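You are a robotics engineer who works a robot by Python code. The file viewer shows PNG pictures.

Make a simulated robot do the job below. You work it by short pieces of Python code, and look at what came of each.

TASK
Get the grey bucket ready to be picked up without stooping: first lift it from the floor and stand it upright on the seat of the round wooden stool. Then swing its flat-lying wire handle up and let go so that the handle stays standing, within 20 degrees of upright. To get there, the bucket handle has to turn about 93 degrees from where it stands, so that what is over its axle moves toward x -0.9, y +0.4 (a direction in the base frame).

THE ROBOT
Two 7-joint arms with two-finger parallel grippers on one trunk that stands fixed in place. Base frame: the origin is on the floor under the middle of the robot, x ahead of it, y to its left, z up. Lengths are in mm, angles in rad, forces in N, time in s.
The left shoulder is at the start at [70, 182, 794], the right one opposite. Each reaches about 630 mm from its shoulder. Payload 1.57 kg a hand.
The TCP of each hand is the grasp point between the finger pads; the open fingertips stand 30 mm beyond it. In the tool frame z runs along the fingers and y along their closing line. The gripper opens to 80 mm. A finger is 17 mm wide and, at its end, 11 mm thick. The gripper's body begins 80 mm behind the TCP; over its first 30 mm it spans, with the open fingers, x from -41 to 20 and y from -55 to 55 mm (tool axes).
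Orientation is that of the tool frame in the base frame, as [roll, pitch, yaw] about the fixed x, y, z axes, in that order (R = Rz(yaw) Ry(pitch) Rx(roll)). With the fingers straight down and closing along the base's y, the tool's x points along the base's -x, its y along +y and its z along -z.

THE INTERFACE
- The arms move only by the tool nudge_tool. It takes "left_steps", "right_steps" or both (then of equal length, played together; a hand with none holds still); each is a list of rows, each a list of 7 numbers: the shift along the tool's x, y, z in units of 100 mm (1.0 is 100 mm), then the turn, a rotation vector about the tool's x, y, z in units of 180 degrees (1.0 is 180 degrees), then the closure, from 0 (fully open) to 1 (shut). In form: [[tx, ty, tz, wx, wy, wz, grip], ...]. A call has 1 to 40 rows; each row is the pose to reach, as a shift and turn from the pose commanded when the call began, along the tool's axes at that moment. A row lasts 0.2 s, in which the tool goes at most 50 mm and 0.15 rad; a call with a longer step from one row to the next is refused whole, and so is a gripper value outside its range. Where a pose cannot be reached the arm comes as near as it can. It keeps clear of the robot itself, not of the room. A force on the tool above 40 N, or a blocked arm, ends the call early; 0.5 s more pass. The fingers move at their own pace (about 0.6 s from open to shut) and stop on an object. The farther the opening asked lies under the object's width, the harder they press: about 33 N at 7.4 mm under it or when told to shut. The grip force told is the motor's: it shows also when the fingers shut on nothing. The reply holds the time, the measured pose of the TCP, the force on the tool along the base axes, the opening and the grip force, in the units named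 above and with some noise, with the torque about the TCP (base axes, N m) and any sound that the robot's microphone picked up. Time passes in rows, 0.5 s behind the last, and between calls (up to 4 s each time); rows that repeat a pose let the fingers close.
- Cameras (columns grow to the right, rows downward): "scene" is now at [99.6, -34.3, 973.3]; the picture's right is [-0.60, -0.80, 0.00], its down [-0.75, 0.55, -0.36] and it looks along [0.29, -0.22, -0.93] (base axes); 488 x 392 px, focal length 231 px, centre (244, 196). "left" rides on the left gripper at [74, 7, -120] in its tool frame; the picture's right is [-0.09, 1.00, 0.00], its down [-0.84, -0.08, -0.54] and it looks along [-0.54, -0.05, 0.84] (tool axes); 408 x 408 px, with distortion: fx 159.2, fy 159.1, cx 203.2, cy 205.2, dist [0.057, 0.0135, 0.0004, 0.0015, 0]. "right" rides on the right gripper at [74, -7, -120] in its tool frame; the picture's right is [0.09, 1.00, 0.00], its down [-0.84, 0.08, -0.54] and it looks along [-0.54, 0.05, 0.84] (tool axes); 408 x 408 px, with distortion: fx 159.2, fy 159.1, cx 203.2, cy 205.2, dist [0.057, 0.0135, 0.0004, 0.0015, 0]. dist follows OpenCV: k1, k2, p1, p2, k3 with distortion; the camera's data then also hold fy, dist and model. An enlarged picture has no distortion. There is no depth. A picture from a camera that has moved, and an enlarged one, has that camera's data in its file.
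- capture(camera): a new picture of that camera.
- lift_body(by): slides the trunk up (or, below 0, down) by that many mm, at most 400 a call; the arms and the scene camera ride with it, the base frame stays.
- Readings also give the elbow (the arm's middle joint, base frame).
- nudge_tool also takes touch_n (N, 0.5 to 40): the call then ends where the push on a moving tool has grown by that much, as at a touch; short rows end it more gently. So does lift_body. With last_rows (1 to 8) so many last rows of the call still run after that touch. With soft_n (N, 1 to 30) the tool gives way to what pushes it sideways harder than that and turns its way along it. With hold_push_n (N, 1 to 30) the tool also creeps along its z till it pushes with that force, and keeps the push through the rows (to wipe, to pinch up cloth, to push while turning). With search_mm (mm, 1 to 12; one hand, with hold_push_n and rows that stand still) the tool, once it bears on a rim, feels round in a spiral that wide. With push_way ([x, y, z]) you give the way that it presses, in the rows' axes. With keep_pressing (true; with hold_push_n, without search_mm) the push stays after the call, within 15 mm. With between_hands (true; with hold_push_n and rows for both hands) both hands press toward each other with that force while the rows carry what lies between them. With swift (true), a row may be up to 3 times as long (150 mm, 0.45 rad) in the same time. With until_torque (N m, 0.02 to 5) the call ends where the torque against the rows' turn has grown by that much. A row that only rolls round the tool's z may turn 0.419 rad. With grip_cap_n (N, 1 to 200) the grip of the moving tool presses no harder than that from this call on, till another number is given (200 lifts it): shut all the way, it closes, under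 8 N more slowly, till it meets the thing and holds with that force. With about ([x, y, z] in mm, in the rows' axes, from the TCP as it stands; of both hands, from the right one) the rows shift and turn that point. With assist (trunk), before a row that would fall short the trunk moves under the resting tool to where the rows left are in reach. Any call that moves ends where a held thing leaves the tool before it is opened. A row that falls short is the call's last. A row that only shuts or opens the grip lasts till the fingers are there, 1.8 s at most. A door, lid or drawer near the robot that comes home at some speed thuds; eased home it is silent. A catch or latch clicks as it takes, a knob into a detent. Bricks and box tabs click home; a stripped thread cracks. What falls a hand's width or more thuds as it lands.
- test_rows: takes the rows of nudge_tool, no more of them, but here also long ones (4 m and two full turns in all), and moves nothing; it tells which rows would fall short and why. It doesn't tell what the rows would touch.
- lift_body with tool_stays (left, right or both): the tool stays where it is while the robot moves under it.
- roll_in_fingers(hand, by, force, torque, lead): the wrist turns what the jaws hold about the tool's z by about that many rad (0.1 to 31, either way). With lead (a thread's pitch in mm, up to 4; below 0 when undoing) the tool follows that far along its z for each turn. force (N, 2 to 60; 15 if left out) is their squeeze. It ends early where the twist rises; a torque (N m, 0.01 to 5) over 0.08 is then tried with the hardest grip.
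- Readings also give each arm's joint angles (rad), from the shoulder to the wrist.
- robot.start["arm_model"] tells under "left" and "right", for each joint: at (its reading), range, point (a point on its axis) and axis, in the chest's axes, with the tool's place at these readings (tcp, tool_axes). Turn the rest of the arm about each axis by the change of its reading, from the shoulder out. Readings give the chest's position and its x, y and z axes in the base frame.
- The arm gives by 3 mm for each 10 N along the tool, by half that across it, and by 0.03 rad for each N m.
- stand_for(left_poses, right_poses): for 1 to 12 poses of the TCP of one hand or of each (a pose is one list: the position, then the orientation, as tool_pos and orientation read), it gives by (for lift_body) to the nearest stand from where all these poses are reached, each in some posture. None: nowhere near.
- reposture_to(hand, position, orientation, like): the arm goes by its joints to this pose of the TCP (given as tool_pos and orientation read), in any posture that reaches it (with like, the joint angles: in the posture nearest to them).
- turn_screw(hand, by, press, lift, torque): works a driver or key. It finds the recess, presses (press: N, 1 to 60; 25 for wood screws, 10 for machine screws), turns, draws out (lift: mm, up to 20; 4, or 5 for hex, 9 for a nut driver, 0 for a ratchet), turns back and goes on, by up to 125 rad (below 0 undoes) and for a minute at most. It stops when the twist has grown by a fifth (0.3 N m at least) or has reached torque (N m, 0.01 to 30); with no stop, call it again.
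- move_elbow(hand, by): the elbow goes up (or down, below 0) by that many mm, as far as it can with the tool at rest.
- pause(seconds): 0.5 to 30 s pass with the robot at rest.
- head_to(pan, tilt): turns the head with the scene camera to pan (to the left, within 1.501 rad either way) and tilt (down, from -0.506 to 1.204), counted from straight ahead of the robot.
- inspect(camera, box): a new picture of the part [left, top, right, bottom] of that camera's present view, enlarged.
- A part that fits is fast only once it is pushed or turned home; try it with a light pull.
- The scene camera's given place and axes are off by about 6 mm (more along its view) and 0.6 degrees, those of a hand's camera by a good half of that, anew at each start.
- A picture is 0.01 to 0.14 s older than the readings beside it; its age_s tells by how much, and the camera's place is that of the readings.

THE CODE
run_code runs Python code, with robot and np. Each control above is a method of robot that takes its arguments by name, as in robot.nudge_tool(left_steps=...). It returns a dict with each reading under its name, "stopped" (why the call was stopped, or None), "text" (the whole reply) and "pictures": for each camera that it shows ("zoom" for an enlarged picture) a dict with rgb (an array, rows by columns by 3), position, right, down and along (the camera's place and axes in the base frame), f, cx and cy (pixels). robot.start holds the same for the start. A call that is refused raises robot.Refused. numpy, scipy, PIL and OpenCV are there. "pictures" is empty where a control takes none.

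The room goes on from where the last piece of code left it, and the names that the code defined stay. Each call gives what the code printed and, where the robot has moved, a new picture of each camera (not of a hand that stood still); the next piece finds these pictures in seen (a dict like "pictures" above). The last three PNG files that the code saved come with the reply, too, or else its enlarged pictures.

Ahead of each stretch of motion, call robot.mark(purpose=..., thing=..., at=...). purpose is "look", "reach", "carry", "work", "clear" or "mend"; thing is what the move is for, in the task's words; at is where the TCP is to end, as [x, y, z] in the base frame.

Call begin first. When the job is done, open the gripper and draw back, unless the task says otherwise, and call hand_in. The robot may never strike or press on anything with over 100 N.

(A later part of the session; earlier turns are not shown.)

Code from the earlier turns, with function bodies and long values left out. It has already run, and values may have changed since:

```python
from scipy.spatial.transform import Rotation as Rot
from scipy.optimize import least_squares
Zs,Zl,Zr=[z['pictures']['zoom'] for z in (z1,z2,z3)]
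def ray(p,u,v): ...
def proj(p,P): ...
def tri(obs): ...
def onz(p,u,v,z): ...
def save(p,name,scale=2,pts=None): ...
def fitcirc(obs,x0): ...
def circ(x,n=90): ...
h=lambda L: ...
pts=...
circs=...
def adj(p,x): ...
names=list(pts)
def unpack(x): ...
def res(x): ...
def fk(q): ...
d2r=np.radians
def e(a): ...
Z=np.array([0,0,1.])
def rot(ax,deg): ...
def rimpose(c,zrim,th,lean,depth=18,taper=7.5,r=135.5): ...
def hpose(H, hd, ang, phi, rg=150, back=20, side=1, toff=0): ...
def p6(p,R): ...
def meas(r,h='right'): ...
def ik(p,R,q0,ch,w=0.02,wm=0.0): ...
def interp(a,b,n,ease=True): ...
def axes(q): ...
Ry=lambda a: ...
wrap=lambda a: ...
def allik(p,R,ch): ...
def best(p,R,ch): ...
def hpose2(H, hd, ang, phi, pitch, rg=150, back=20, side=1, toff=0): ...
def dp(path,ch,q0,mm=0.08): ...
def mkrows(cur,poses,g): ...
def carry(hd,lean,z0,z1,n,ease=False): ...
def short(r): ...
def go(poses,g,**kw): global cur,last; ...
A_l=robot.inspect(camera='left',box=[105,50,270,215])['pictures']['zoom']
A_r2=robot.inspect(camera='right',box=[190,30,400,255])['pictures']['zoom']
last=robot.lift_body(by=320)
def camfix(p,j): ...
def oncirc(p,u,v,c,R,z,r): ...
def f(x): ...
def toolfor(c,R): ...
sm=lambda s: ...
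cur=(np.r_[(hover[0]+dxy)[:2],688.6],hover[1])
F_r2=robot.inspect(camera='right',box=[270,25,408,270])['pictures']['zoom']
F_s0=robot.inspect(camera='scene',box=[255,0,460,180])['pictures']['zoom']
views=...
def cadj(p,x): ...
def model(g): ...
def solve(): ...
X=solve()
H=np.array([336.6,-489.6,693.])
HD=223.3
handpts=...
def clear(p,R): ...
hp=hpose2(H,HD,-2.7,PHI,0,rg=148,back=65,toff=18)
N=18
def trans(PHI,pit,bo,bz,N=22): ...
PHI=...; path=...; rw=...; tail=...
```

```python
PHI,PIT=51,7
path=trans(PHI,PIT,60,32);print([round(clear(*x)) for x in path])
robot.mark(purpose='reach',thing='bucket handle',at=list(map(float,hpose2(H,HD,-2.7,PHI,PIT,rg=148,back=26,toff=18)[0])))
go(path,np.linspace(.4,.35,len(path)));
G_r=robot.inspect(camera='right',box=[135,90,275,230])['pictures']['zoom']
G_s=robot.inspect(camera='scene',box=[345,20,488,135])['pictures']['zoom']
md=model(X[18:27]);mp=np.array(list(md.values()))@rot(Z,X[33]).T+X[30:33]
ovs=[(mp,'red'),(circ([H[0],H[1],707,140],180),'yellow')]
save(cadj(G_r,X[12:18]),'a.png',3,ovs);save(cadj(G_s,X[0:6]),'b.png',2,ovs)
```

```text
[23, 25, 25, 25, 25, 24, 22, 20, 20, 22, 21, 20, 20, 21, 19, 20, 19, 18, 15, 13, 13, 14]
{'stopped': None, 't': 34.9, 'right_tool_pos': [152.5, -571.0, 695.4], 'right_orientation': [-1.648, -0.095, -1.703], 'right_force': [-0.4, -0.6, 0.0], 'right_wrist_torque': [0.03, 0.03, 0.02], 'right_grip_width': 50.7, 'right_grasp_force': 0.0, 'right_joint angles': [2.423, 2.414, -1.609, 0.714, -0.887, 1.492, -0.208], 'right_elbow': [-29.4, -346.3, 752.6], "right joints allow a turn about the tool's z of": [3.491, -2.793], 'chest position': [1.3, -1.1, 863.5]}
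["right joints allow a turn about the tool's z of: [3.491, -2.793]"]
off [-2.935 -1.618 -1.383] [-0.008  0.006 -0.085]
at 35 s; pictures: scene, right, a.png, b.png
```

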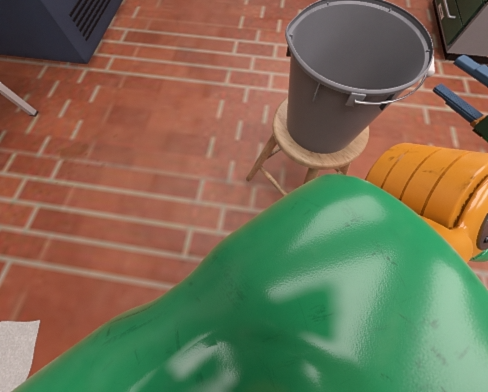

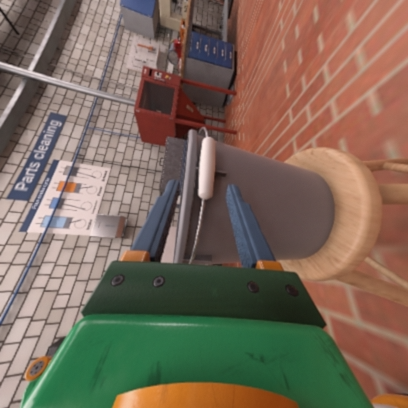

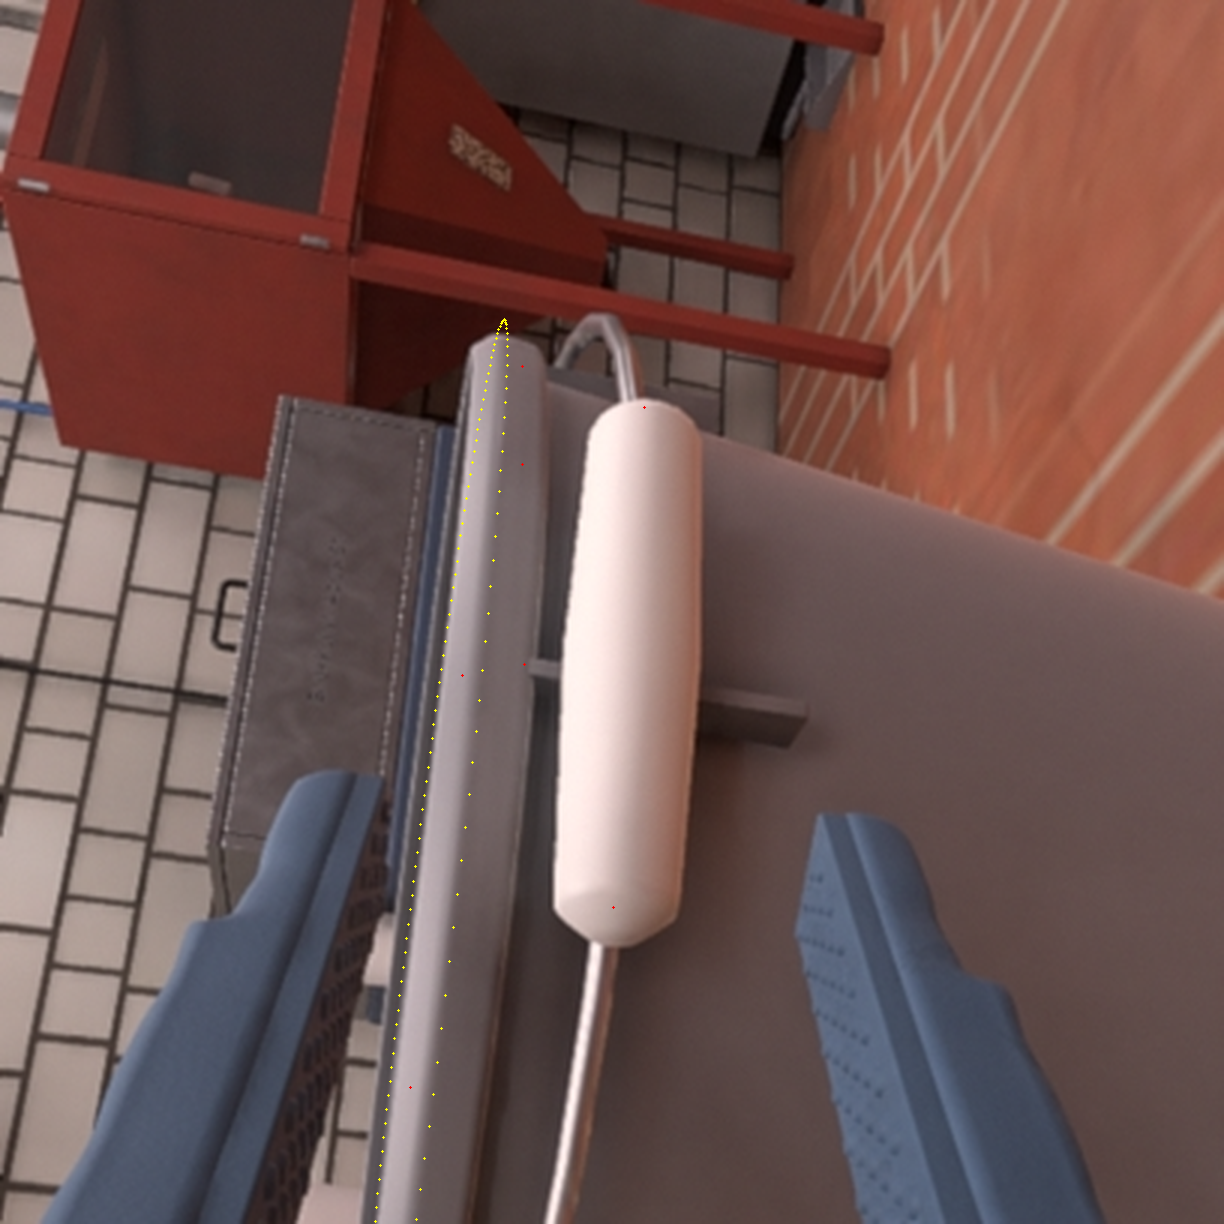

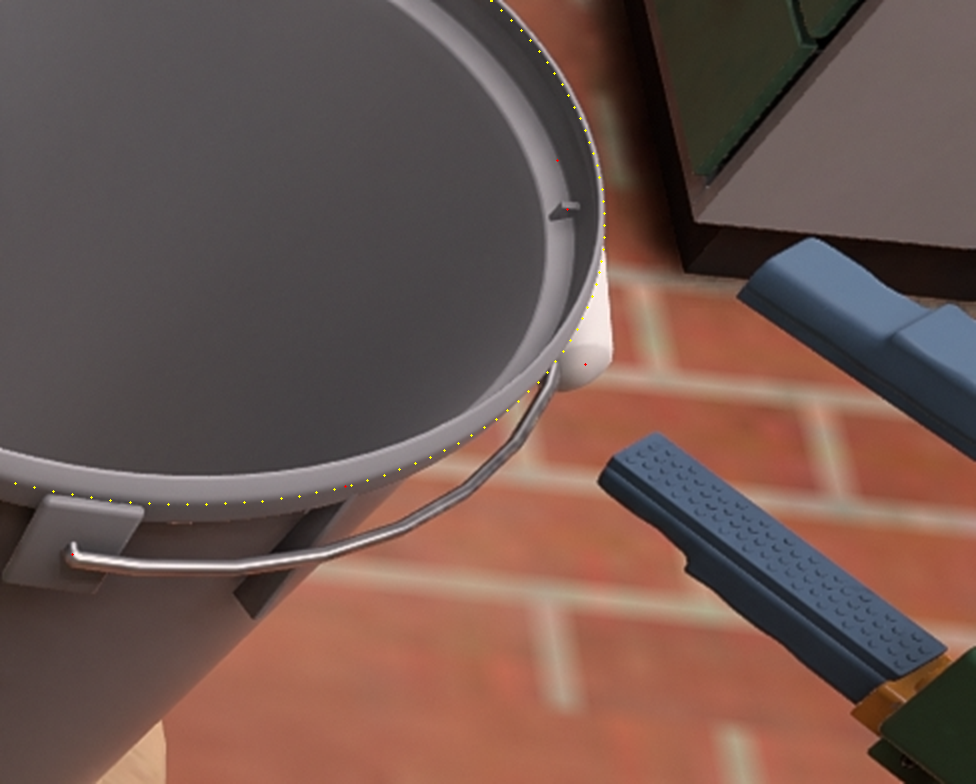

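```python
gr=cadj(G_r,X[12:18]);gs=cadj(G_s,X[0:6]);U=np.c_[e(HD),e(HD-90),Z]
m=meas(last)
for n,a,b in(('low outer',(820,816),(657,433)),('low inner',(797,932),(613,458)),('gA',(615,915),(585,366))):
    Q,er=tri([(gr,a[0]/3-.5,a[1]/3-.5),(gs,b[0]/2-.5,b[1]/2-.5)]);print(n,(Q-H)@U,'tool',m[1].T@(Q-m[0]),er)
for x in(-7,7):print('model',(m[0]+m[1]@[x,25.3,30]-H)@U)
o,d=ray(gr,806/3,710/3);Q=o+d*((H-o)@U[:,1])/(d@U[:,1]);print('rib bottom outer',(Q-H)@U)
o,d=ray(gr,790/3,748/3);Q=o+d*((H-o)@U[:,1]+1.5)/(d@U[:,1]);print('rib bottom wall',(Q-H)@U)
for uv in((562,660),(700,660),(555,900),(680,905),(588,440),(702,440)):
    o,d=ray(gr,uv[0]/3-.5,uv[1]/3-.5);Q=o+d*((H-o)@U[:,0]+146)/(d@U[:,0]);print((Q-H)@U)
for uv in((412,860),(516,860)):
    o,d=ray(gr,uv[0]/3-.5,uv[1]/3-.5);Q=o+d*((H-o)@U[:,0]+137)/(d@U[:,0]);print('rim',(Q-H)@U)
```

```text
low outer [180.136  42.145 -25.317] tool [ 5.525 26.326 27.512] [0.7, 0.7]
low inner [167.792  52.218 -26.917] tool [-10.487  26.409  27.493] [0.8, 0.8]
gA [145.964  43.562  -6.993] tool [-20.016   3.969  46.308] [0.2, 0.2]
model [168.786  48.077 -25.678]
model [179.598  39.283 -24.35 ]
rib bottom outer [134.366  -0.    -38.351]
rib bottom wall [124.412   1.5   -39.021]
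[146.      4.997   3.047]
[146.      1.293 -17.601]
[146.     42.632   1.368]
[146.     40.932 -16.289]
[146.    -34.355   1.736]
[146.    -38.349 -16.346]
rim [137.     35.65   21.152]
rim [137.     33.488   6.301]
at 35 s; pictures: none, as the robot has not moved
```

```python
OFF=np.array([-2.3,-1.3,-.8])   # measured minus commanded
def kpose(u,t,z,pit,w):
    _,R=hpose(H,HD,pit,PHI);Kt=np.array([-10.5,w/2+1,27.5])
    return H+U@[u,t,z]-R@Kt-OFF,R
def kof(pose,w):return (pose[0]+pose[1]@[-10.5,w/2+1,27.5]-H)@U
k0=kof((cur[0]+OFF,cur[1]),50.7);k1=np.array([143,34,-22.8]);print(k0)
N=6;path=[];gs_=[]
for i in range(1,N+1):
    s_=sm(i/N);w=50.7+(66-50.7)*min(1,i/3)
    path.append(kpose(*(k0+(k1-k0)*s_),7+15*s_,w));gs_.append(1-w/80)
robot.mark(purpose='reach',thing='bucket handle',at=list(map(float,path[-1][0])))
go(path,gs_);print(kof(meas(last),last['right_grip_width']))
def look(extra=[],rb=[135,110,275,250],sb=[345,10,488,125]):
    global gr,gs
    gr=cadj(robot.inspect(camera='right',box=rb)['pictures']['zoom'],X[12:18])
    gs=cadj(robot.inspect(camera='scene',box=sb)['pictures']['zoom'],X[0:6])
    kk=[((H+U@kof(meas(last),last['right_grip_width']))[None],'lime')]
    save(gr,'a.png',2,ovs+kk+extra);save(gs,'b.png',2,ovs+kk+extra)
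look()
```

```text
[167.063  52.051 -26.274]
{'stopped': None, 't': 36.6, 'right_tool_pos': [192.1, -560.9, 710.9], 'right_orientation': [-1.82, -0.293, -1.67], 'right_force': [-0.4, -0.3, 0.2], 'right_wrist_torque': [0.02, 0.03, 0.0], 'right_grip_width': 65.4, 'right_grasp_force': 0.0, 'right_joint angles': [2.372, 2.534, -1.639, 1.26, -1.073, 1.203, -0.024], 'right_elbow': [-46.3, -326.5, 741.0], "right joints allow a turn about the tool's z of": [4.014, -2.967], 'chest position': [1.3, -0.9, 863.5]}
["right joints allow a turn about the tool's z of: [4.014, -2.967]"]
off [-1.371 -2.558 -1.164] [ 0.138 -0.002 -0.121]
[143.037  32.494 -22.893]
at 37 s; pictures: scene, right, a.png, b.png
```

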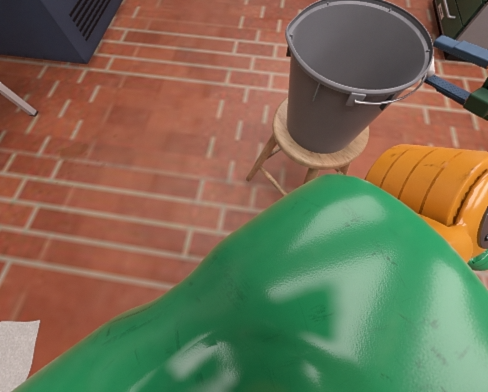

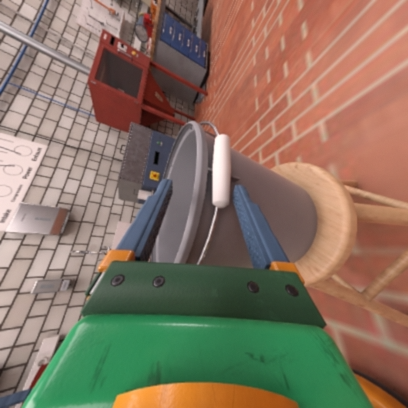

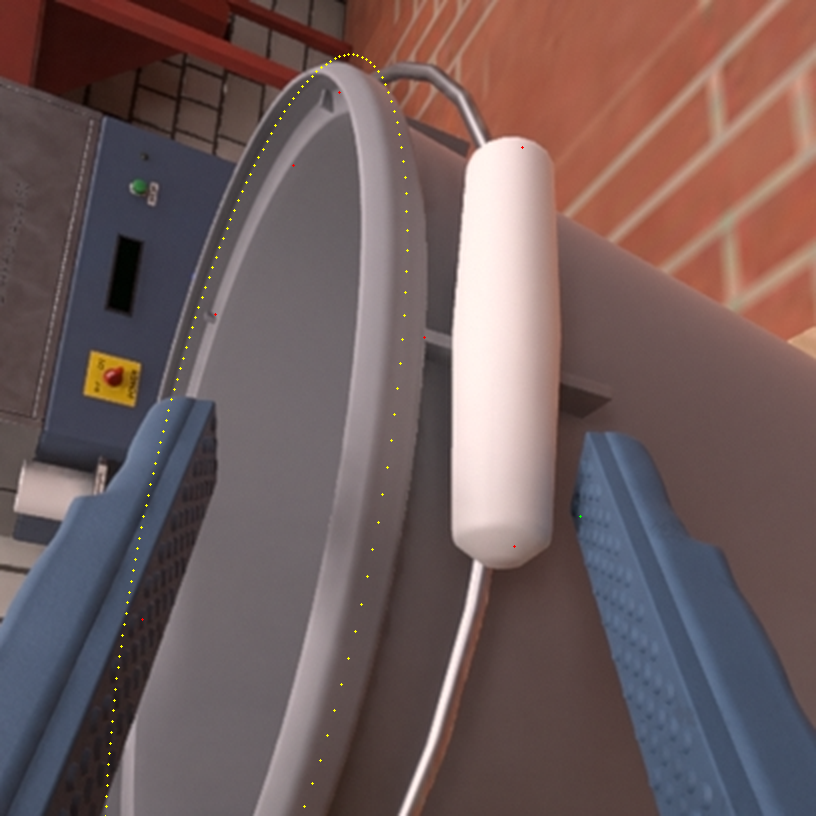

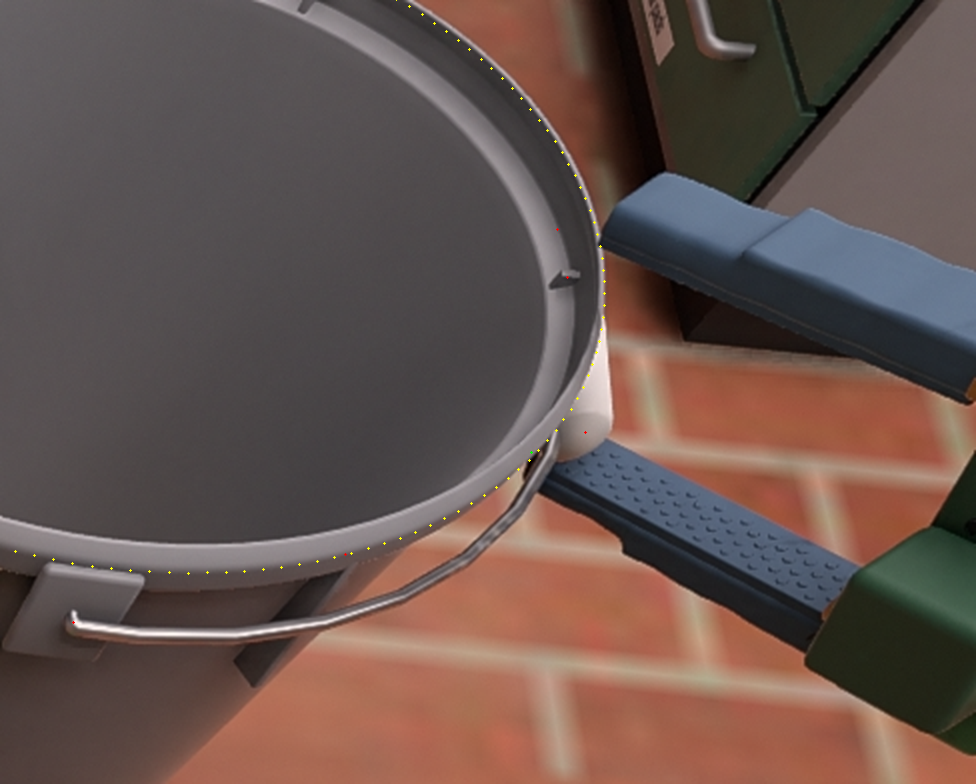

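```python
def gpose(a,pit,w,depth,t,rg=146.3):
    # lower pad bears the grip at handle rise a; its tip corner reaches 'depth' past the touch line
    c=rg*np.array([np.cos(d2r(a)),np.sin(d2r(a))]);n=np.array([-np.sin(d2r(pit)),np.cos(d2r(pit))]);r=np.array([n[1],-n[0]])
    k=c-9.2*n-depth*r
    return kpose(k[0],t,k[1],pit,w),k
endp=gpose(90,78,23,18,20)[0]
robot.mark(purpose='work',thing='bucket handle',at=list(map(float,endp[0])))
zs=[-19,-14,-8,-1,6,13,20]
path=[kpose(143,34.5,z,22+13*(z+22.8)/42.8,66-12*(z+22.8)/42.8) for z in zs]
go(path,[1-(66-12*(z+22.8)/42.8)/80 for z in zs],touch_n=3);print(kof(meas(last),last['right_grip_width']))
look()
```

```text
{'stopped': None, 't': 38.9, 'right_tool_pos': [195.8, -555.2, 751.7], 'right_orientation': [-1.987, -0.457, -1.604], 'right_force': [0.5, 0.4, -0.9], 'right_wrist_torque': [-0.01, 0.02, -0.01], 'right_grip_width': 53.1, 'right_grasp_force': 0.0, 'right_joint angles': [2.175, 2.513, -1.534, 1.508, -1.178, 1.117, 0.133], 'right_elbow': [-61.8, -330.6, 774.9], "right joints allow a turn about the tool's z of": [4.189, -3.142], 'chest position': [1.3, -1.0, 863.5]}
["right joints allow a turn about the tool's z of: [4.189, -3.142]"]
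off [-1.749 -1.388  0.357] [0.289 0.049 0.098]
[142.271  34.225  21.477]
at 39 s; pictures: scene, right, a.png, b.png
```

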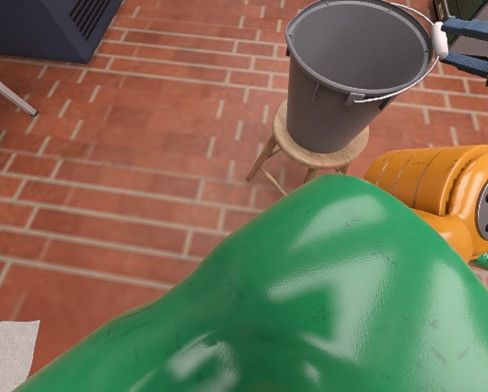

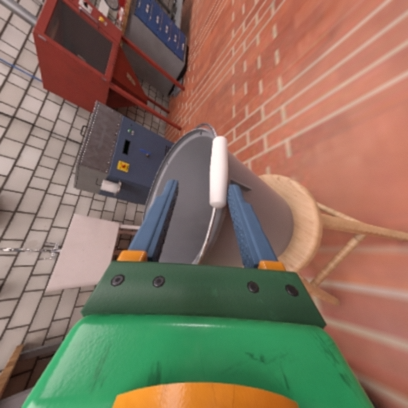

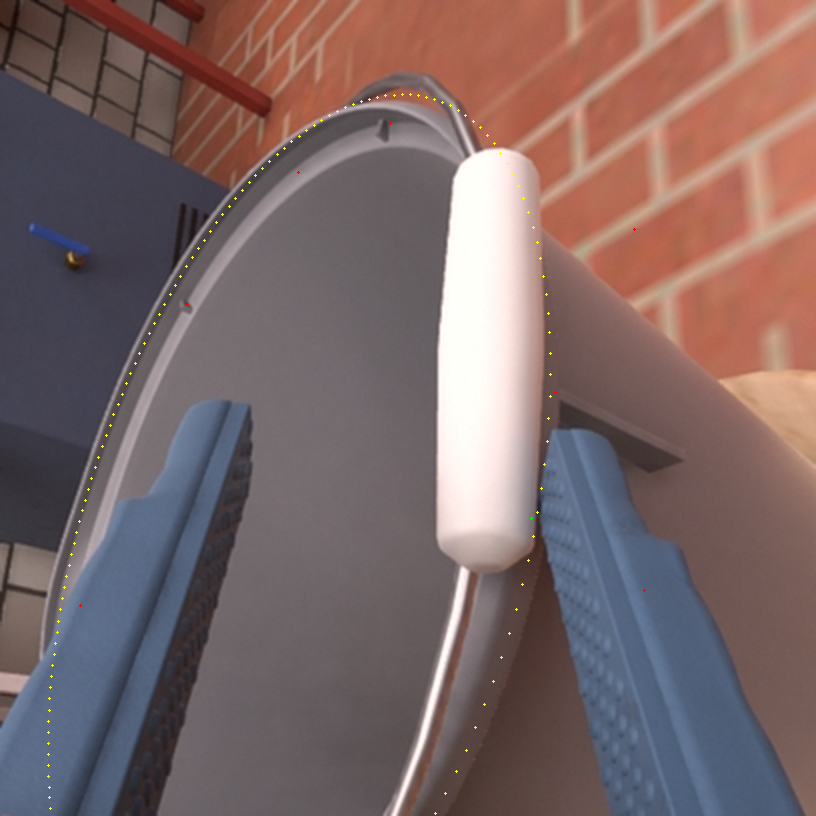

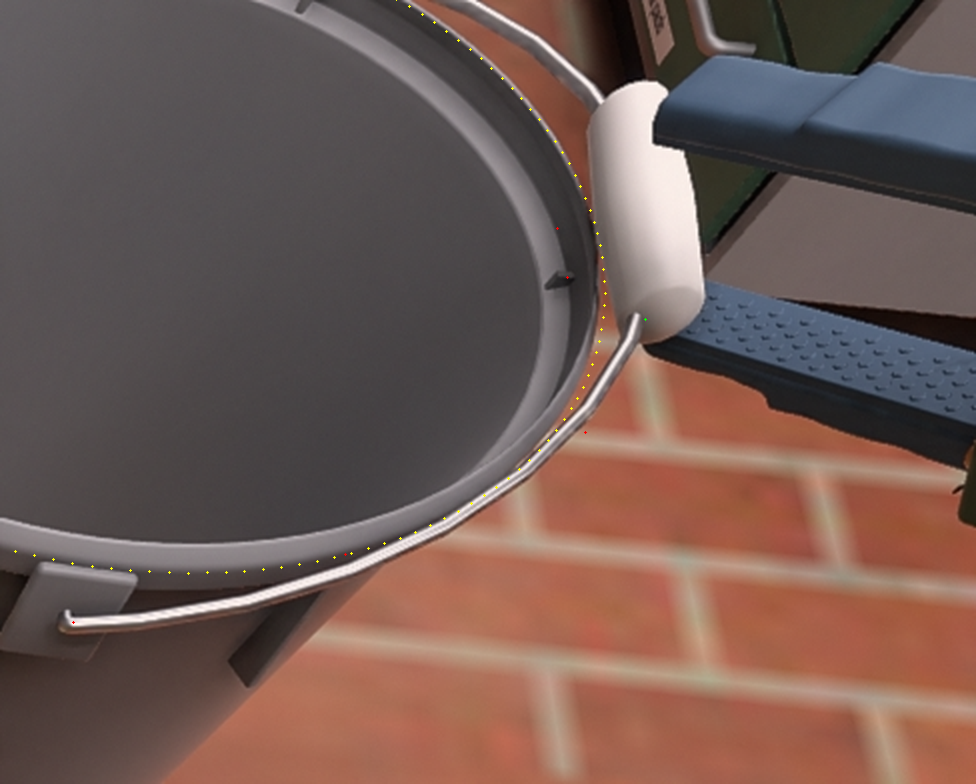

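```python
Q,er=tri([(gr,484/2-.5,546/2-.5),(gs,668/2-.5,313/2-.5)]);q_=(Q-H)@U;m=meas(last)
print(q_,er,np.hypot(q_[0],q_[2]),np.degrees(np.arctan2(q_[2],q_[0])),'tool',m[1].T@(Q-m[0]))
print('pivot now',(onz(gs,66/2-.5,622/2-.5,693)-H)@U,'before',(onz(gs,73/2-.5,623/2-.5,693)-H)@U)
for a,pit,dep in((13,35,4),(16,37,6),(20,39,10),(25,42,15)):print(a,gpose(a,pit,50,dep,30)[1])
```

```text
[140.544  42.376  30.59 ] [1.1, 1.1] 143.83410886669444 12.279111831140328 tool [-12.733  19.105  18.774]
pivot now [ -1.947 145.469   0.   ] before [ -0.111 145.492   0.   ]
13 [144.551  23.08 ]
16 [141.377  29.367]
20 [135.495  36.595]
25 [127.602  44.955]
at 39 s; pictures: none, as the robot has not moved
```

```python
H=H-1.8*e(HD);OFF=np.array([-1.8,-1.4,0.])
pitof=lambda a:35+(78-35)*(a-12.5)/77.5
aa=[15,18.5,23,28,34,40,46,52,58,64]
dd=[6,9,13,17,18,18,18,18,18,18];tt_=[33,30,26,22,21,21,21,21,21,21];ww=[49,44,39,34,29,24,24,24,24,24]
path=[gpose(a,pitof(a),w,d,t,rg=146)[0] for a,w,d,t in zip(aa,ww,dd,tt_)]
tail=[gpose(a,pitof(a),24,18,21,rg=146)[0] for a in(72,80,90)]
print(robot.test_rows(right_steps=mkrows(cur,path+tail,.7))['text'])
robot.mark(purpose='work',thing='bucket handle',at=list(map(float,tail[-1][0])))
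go(path,[1-w/80 for w in ww],touch_n=3);print(kof(meas(last),last['right_grip_width']))
look(rb=[120,100,290,270],sb=[265,0,465,175])
```

```text
every row is in reach
{'stopped': None, 't': 44.2, 'right_tool_pos': [266.8, -505.7, 831.5], 'right_orientation': [-2.471, -0.769, -1.322], 'right_force': [0.2, -0.7, -0.8], 'right_wrist_torque': [0.03, 0.04, 0.0], 'right_grip_width': 23.2, 'right_grasp_force': 0.1, 'right_joint angles': [1.737, 2.267, -1.197, 2.012, -1.656, 1.115, 0.792], 'right_elbow': [-55.6, -362.6, 849.8], "right joints allow a turn about the tool's z of": [2.269, -3.665], 'chest position': [1.7, -0.9, 863.7]}
["right joints allow a turn about the tool's z of: [2.269, -3.665]"]
off [-1.862 -0.923 -1.101] [ 0.063 -0.076 -0.166]
[ 63.584  21.386 110.089]
at 44 s; pictures: scene, right, a.png, b.png
```

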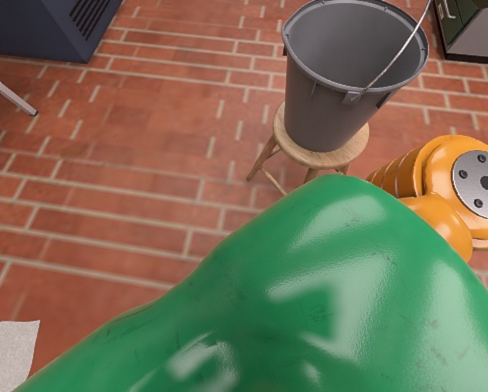

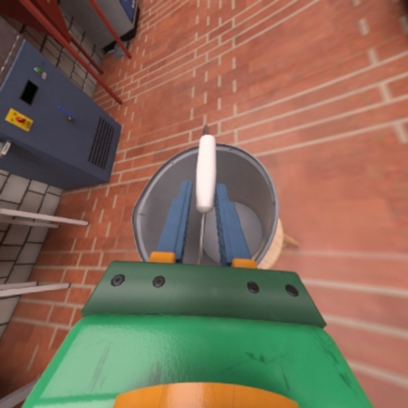

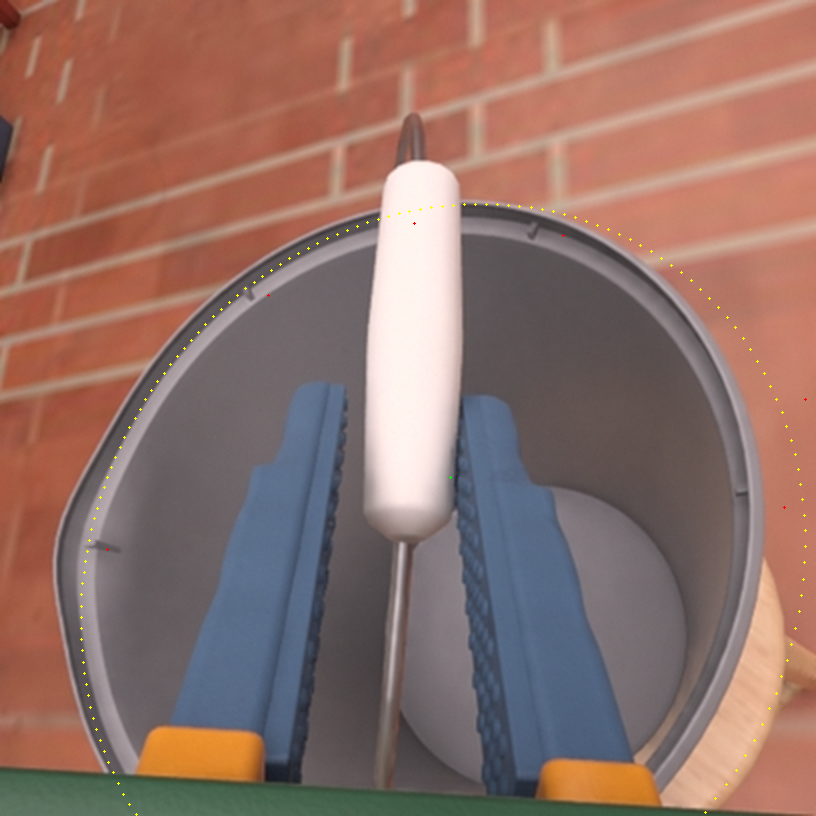

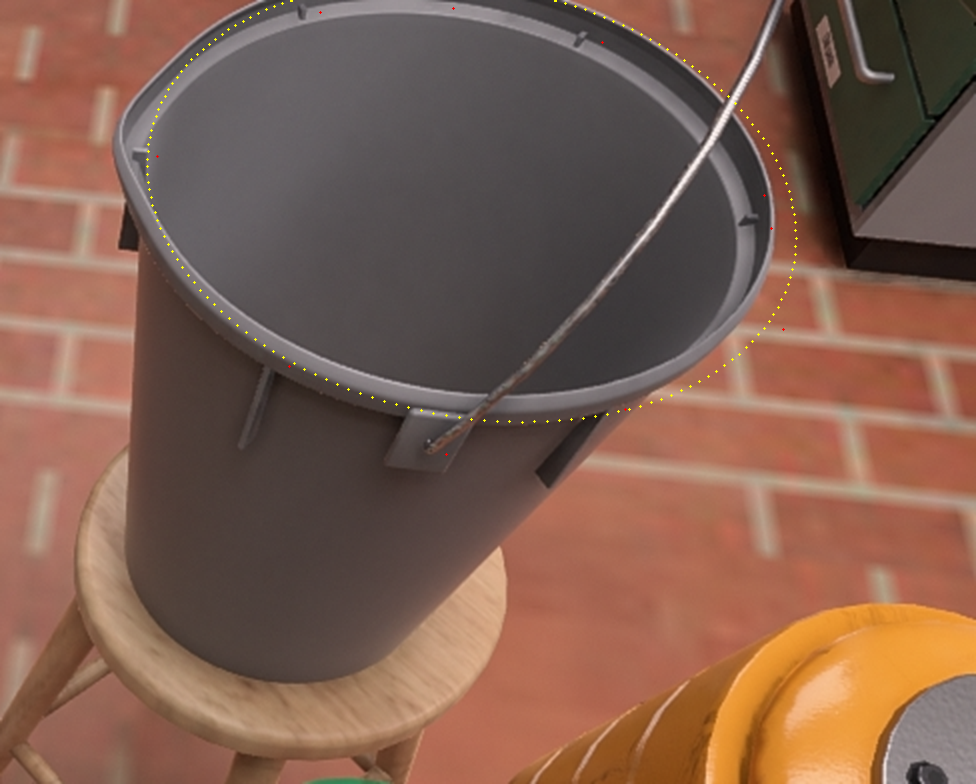

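```python
def fitb(obs,bot=[]):
    def f(x):
        R=Rot.from_rotvec(x[3:]).as_matrix()@rot(Z,X[33]);c=X[30:33]+x[:3];r=[]
        for p,ob in obs:
            for n,uv in ob.items():r+=list(proj(p,R@md[n]+c)[0]-(np.array(uv)/2-.5))
        for p,L in bot:r+=[oncirc(p,u/2-.5,v/2-.5,c,R,4.6,101)/1.5 for u,v in L]
        return r
    s=least_squares(f,np.zeros(6));x=s.x;R=Rot.from_rotvec(x[3:]).as_matrix()@rot(Z,X[33]);c=X[30:33]+x[:3]
    print('bottom shift u,t,z',x[:3]@U,'turn about u,t,z',np.degrees(x[3:])@U,'hinge',c+R@[0,0,244.4],'res',np.abs(s.fun).max().round(1));return c,R
cb,Rb=fitb([(gs,dict(rib0=(141,152),rib1=(301,9),rib2=(582,37),rib3=(750,217),pivR=(431,447))),(gr,dict(rib0=(98,545),rib1=(248,292),rib2=(534,227),rib3=(744,492)))],[(gr,[(560,486),(640,525),(686,625),(410,735),(470,778)])])
print((cb+Rb@[0,0,244.4]-H)@U)
I_s=cadj(robot.inspect(camera='scene',box=[255,0,460,180])['pictures']['zoom'],X[:6])
oo=[(circ([X[30],X[31],449,104]),'lime')]
save(cadj(F_s0,X[:6]),'a.png',2,oo);save(I_s,'b.png',2,oo)
```

```text
bottom shift u,t,z [-8.734 -5.581 -0.651] turn about u,t,z [0.25  0.055 0.819] hinge [ 346.214 -486.716  692.325] res 3.5
[-7.175 -4.494 -0.675]
at 44 s; pictures: a.png, b.png
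```

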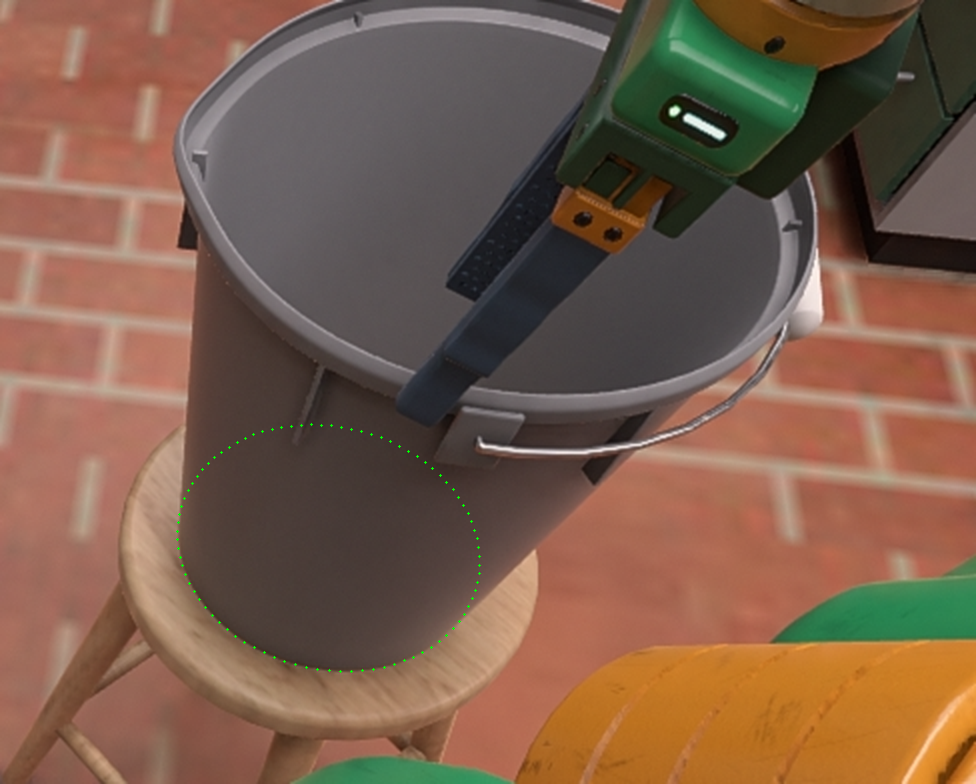

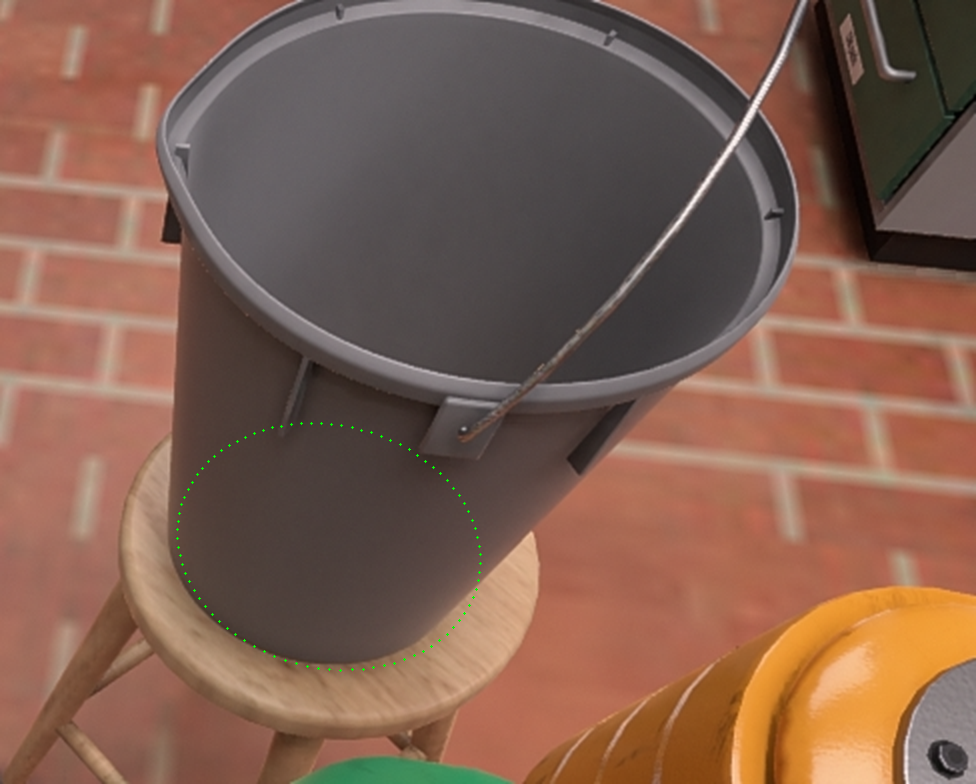

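```python
from scipy.optimize import brentq
def recentre(cb,Rb):
    global H
    H=cb+Rb@[0,0,244.4];H[2]=693
    k=kof((cur[0]+OFF,cur[1]),24);pit=np.degrees(np.arctan2(cur[1][:,1]@U[:,0],-cur[1][2,1]))
    n=np.array([-np.sin(d2r(pit)),np.cos(d2r(pit))]);r=np.array([n[1],-n[0]]);k2=k[[0,2]]
    d=brentq(lambda d:np.linalg.norm(k2+9.2*n+d*r)-146,-10,40);c=k2+9.2*n+d*r
    return np.degrees(np.arctan2(c[1],c[0])),pit,d,k[1]
a_,p_,d_,t_=recentre(cb,Rb);print(a_,p_,d_,t_)
arc=lambda a,w=24:gpose(a,p_+(82-p_)*(a-a_)/(90-a_),w,d_,t_,rg=146)[0]
endp=arc(90)
print(robot.test_rows(right_steps=mkrows(cur,[arc(70),arc(80),endp,(endp[0]-endp[1][:,2]*80,endp[1])],.7))['text'])
robot.mark(purpose='work',thing='bucket handle',at=list(map(float,endp[0])))
go([arc(a) for a in np.linspace(a_,77,5)[1:]],.7,touch_n=3)
look(rb=[120,100,290,270],sb=[265,0,465,175])
```

```text
61.47807093404928 63.57419354838709 14.713269132119327 25.494486103311136
every row is in reach
{'stopped': None, 't': 46.3, 'right_tool_pos': [293.3, -480.7, 846.4], 'right_orientation': [-2.701, -0.84, -1.157], 'right_force': [0.1, 0.4, 0.5], 'right_wrist_torque': [-0.01, 0.01, 0.02], 'right_grip_width': 23.2, 'right_grasp_force': 0.3, 'right_joint angles': [1.588, 2.096, -1.023, 2.114, -1.813, 1.295, 0.986], 'right_elbow': [-25.1, -382.0, 877.9], "right joints allow a turn about the tool's z of": [2.094, -4.014], 'chest position': [1.5, -0.6, 864.8]}
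["right joints allow a turn about the tool's z of: [2.094, -4.014]"]
off [-3.646 -2.577 -0.246] [ 0.119 -0.08  -0.235]
at 46 s; pictures: scene, right, a.png, b.png
```

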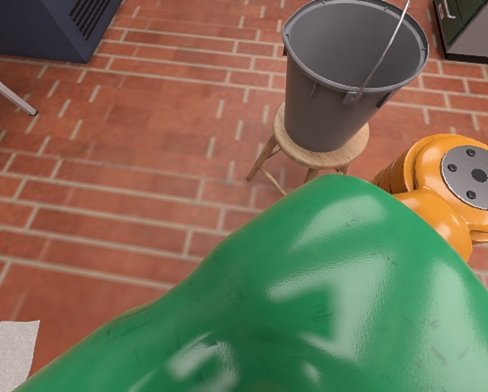

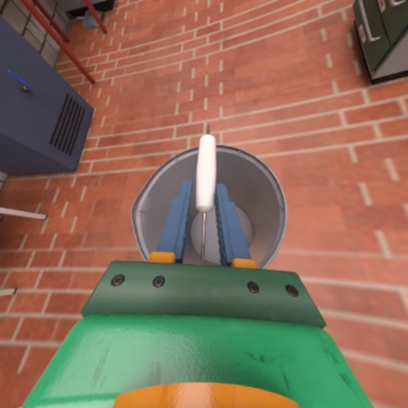

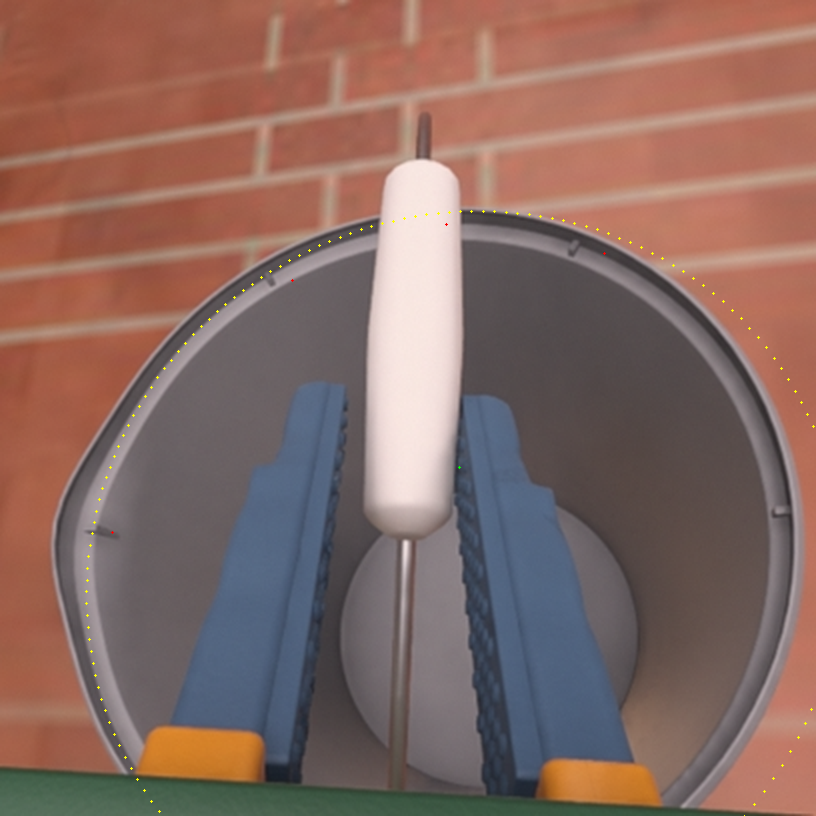

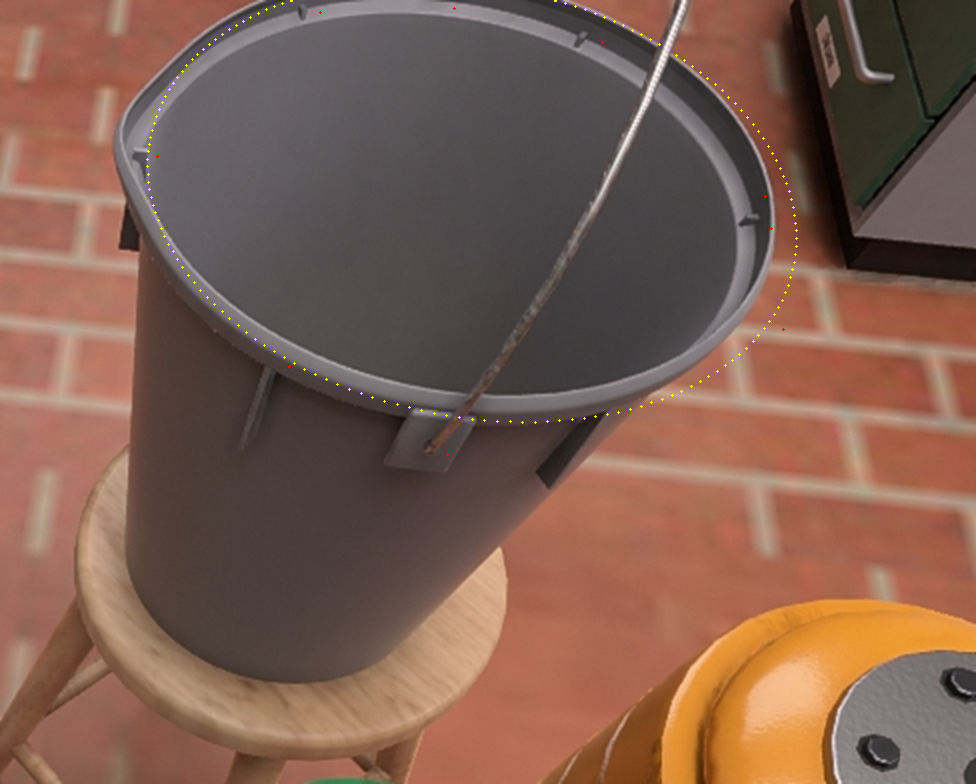

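```python
robot.mark(purpose='work',thing='bucket handle',at=list(map(float,arc(90.7)[0])))
go([arc(a) for a in (81,85,88.5,90.7)],.7,touch_n=3)
def wire(a):
    b=np.linspace(-np.pi/2,np.pi/2,60);u=e(HD+.8)*np.cos(d2r(a))+Z*np.sin(d2r(a))
    return H+np.outer(152*np.cos(b),u)+np.outer(145.5*np.sin(b),e(HD+.8-90))
ovs=[(wire(90),'cyan'),(wire(70),'red'),(wire(110),'red')]
look(rb=[120,100,290,270],sb=[265,0,465,175])
```

```text
{'stopped': None, 't': 48.1, 'right_tool_pos': [322.5, -453.9, 849.1], 'right_orientation': [-2.937, -0.881, -0.975], 'right_force': [0.0, 0.6, 0.0], 'right_wrist_torque': [-0.02, -0.02, 0.0], 'right_grip_width': 23.2, 'right_grasp_force': 0.1, 'right_joint angles': [1.461, 1.866, -0.874, 2.161, -1.963, 1.536, 1.098], 'right_elbow': [26.0, -396.6, 885.7], "right joints allow a turn about the tool's z of": [1.92, -4.189], 'chest position': [1.8, -0.5, 864.8]}
["right joints allow a turn about the tool's z of: [1.92, -4.189]"]
off [-0.916 -0.721 -1.048] [-0.132  0.04  -0.079]
at 48 s; pictures: scene, right, a.png, b.png
```

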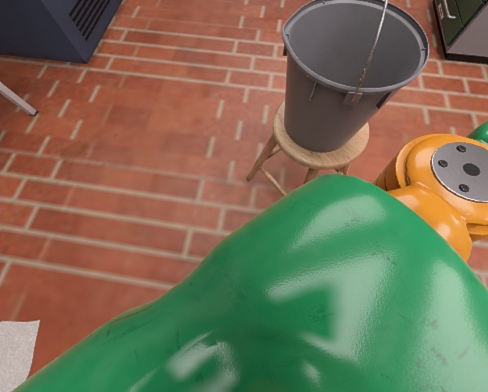

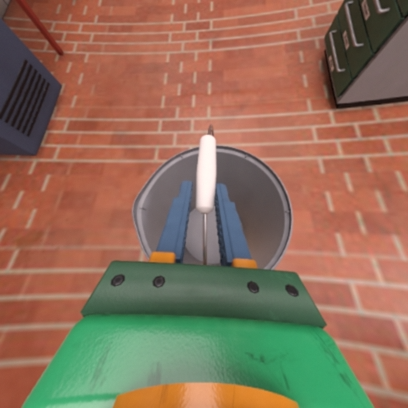

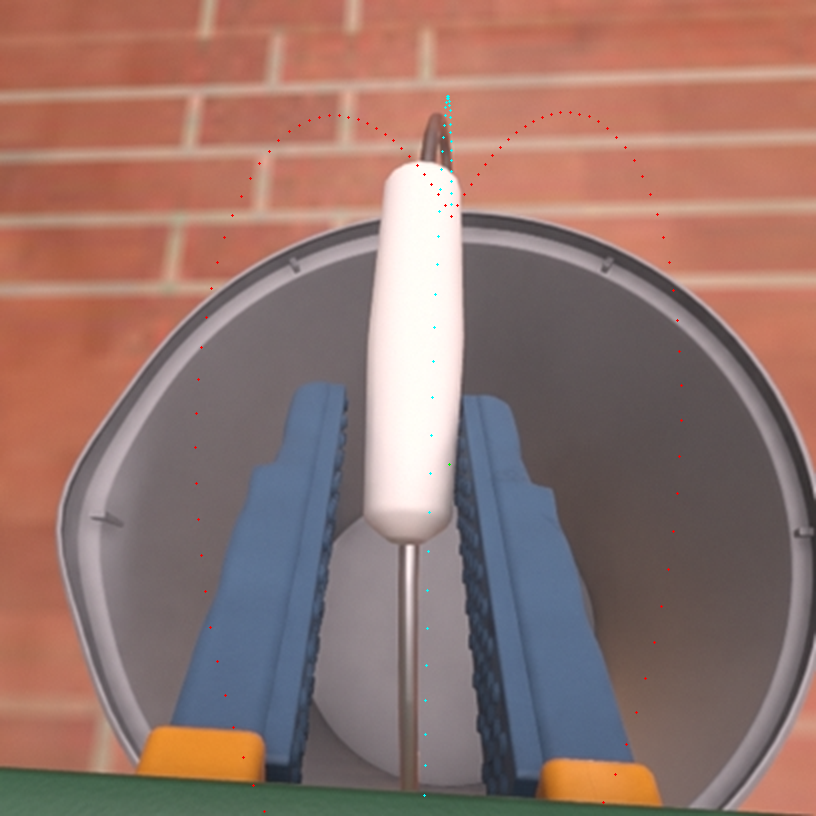

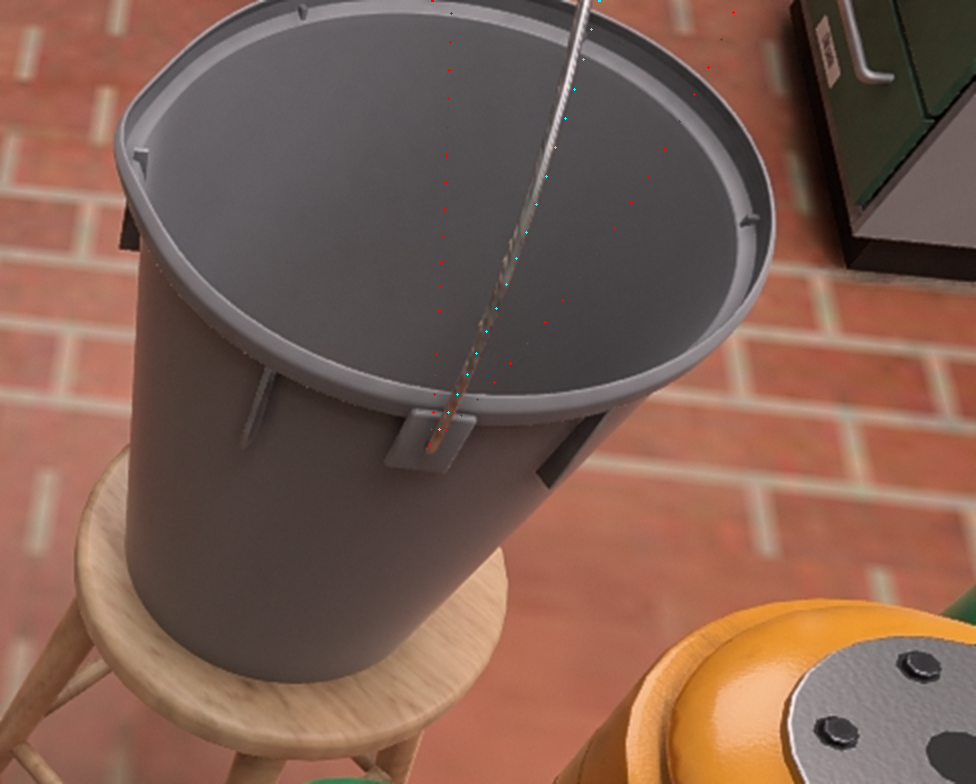

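```python
back=(cur[0]-cur[1][:,2]*70+Z*25+np.array([25,0,0.])*0,cur[1])
for dz_,bk in((25,70),(35,60),(30,90),(50,50)):
    b=(cur[0]-cur[1][:,2]*bk+Z*dz_,cur[1]);print(dz_,bk,robot.test_rows(right_steps=mkrows(cur,interp(cur,b,6),0))['text'])
robot.mark(purpose='clear',thing='bucket handle',at=list(map(float,back[0])))
go([cur,cur],[.45,.15])
look(rb=[120,100,290,270],sb=[265,0,465,175])
```

```text
25 70 every row is in reach
35 60 every row is in reach
30 90 every row is in reach
50 50 every row is in reach
{'stopped': None, 't': 49.1, 'right_tool_pos': [320.7, -454.4, 849.9], 'right_orientation': [-2.937, -0.878, -0.975], 'right_force': [-0.1, 0.3, 0.9], 'right_mean force': [-0.03, -0.07, 0.12], 'right_wrist_torque': [-0.02, 0.03, 0.02], 'right_grip_width': 67.7, 'right_grasp_force': 0.1, 'right_joint angles': [1.461, 1.866, -0.873, 2.159, -1.96, 1.539, 1.096], 'right_elbow': [26.0, -396.6, 885.7], "right joints allow a turn about the tool's z of": [1.92, -4.189], 'chest position': [1.6, -0.6, 864.8]}
["right joints allow a turn about the tool's z of: [1.92, -4.189]"]
off [-2.716 -1.221 -0.248] [ 0.011  0.136 -0.079]
at 49 s; pictures: scene, right, a.png, b.png
```

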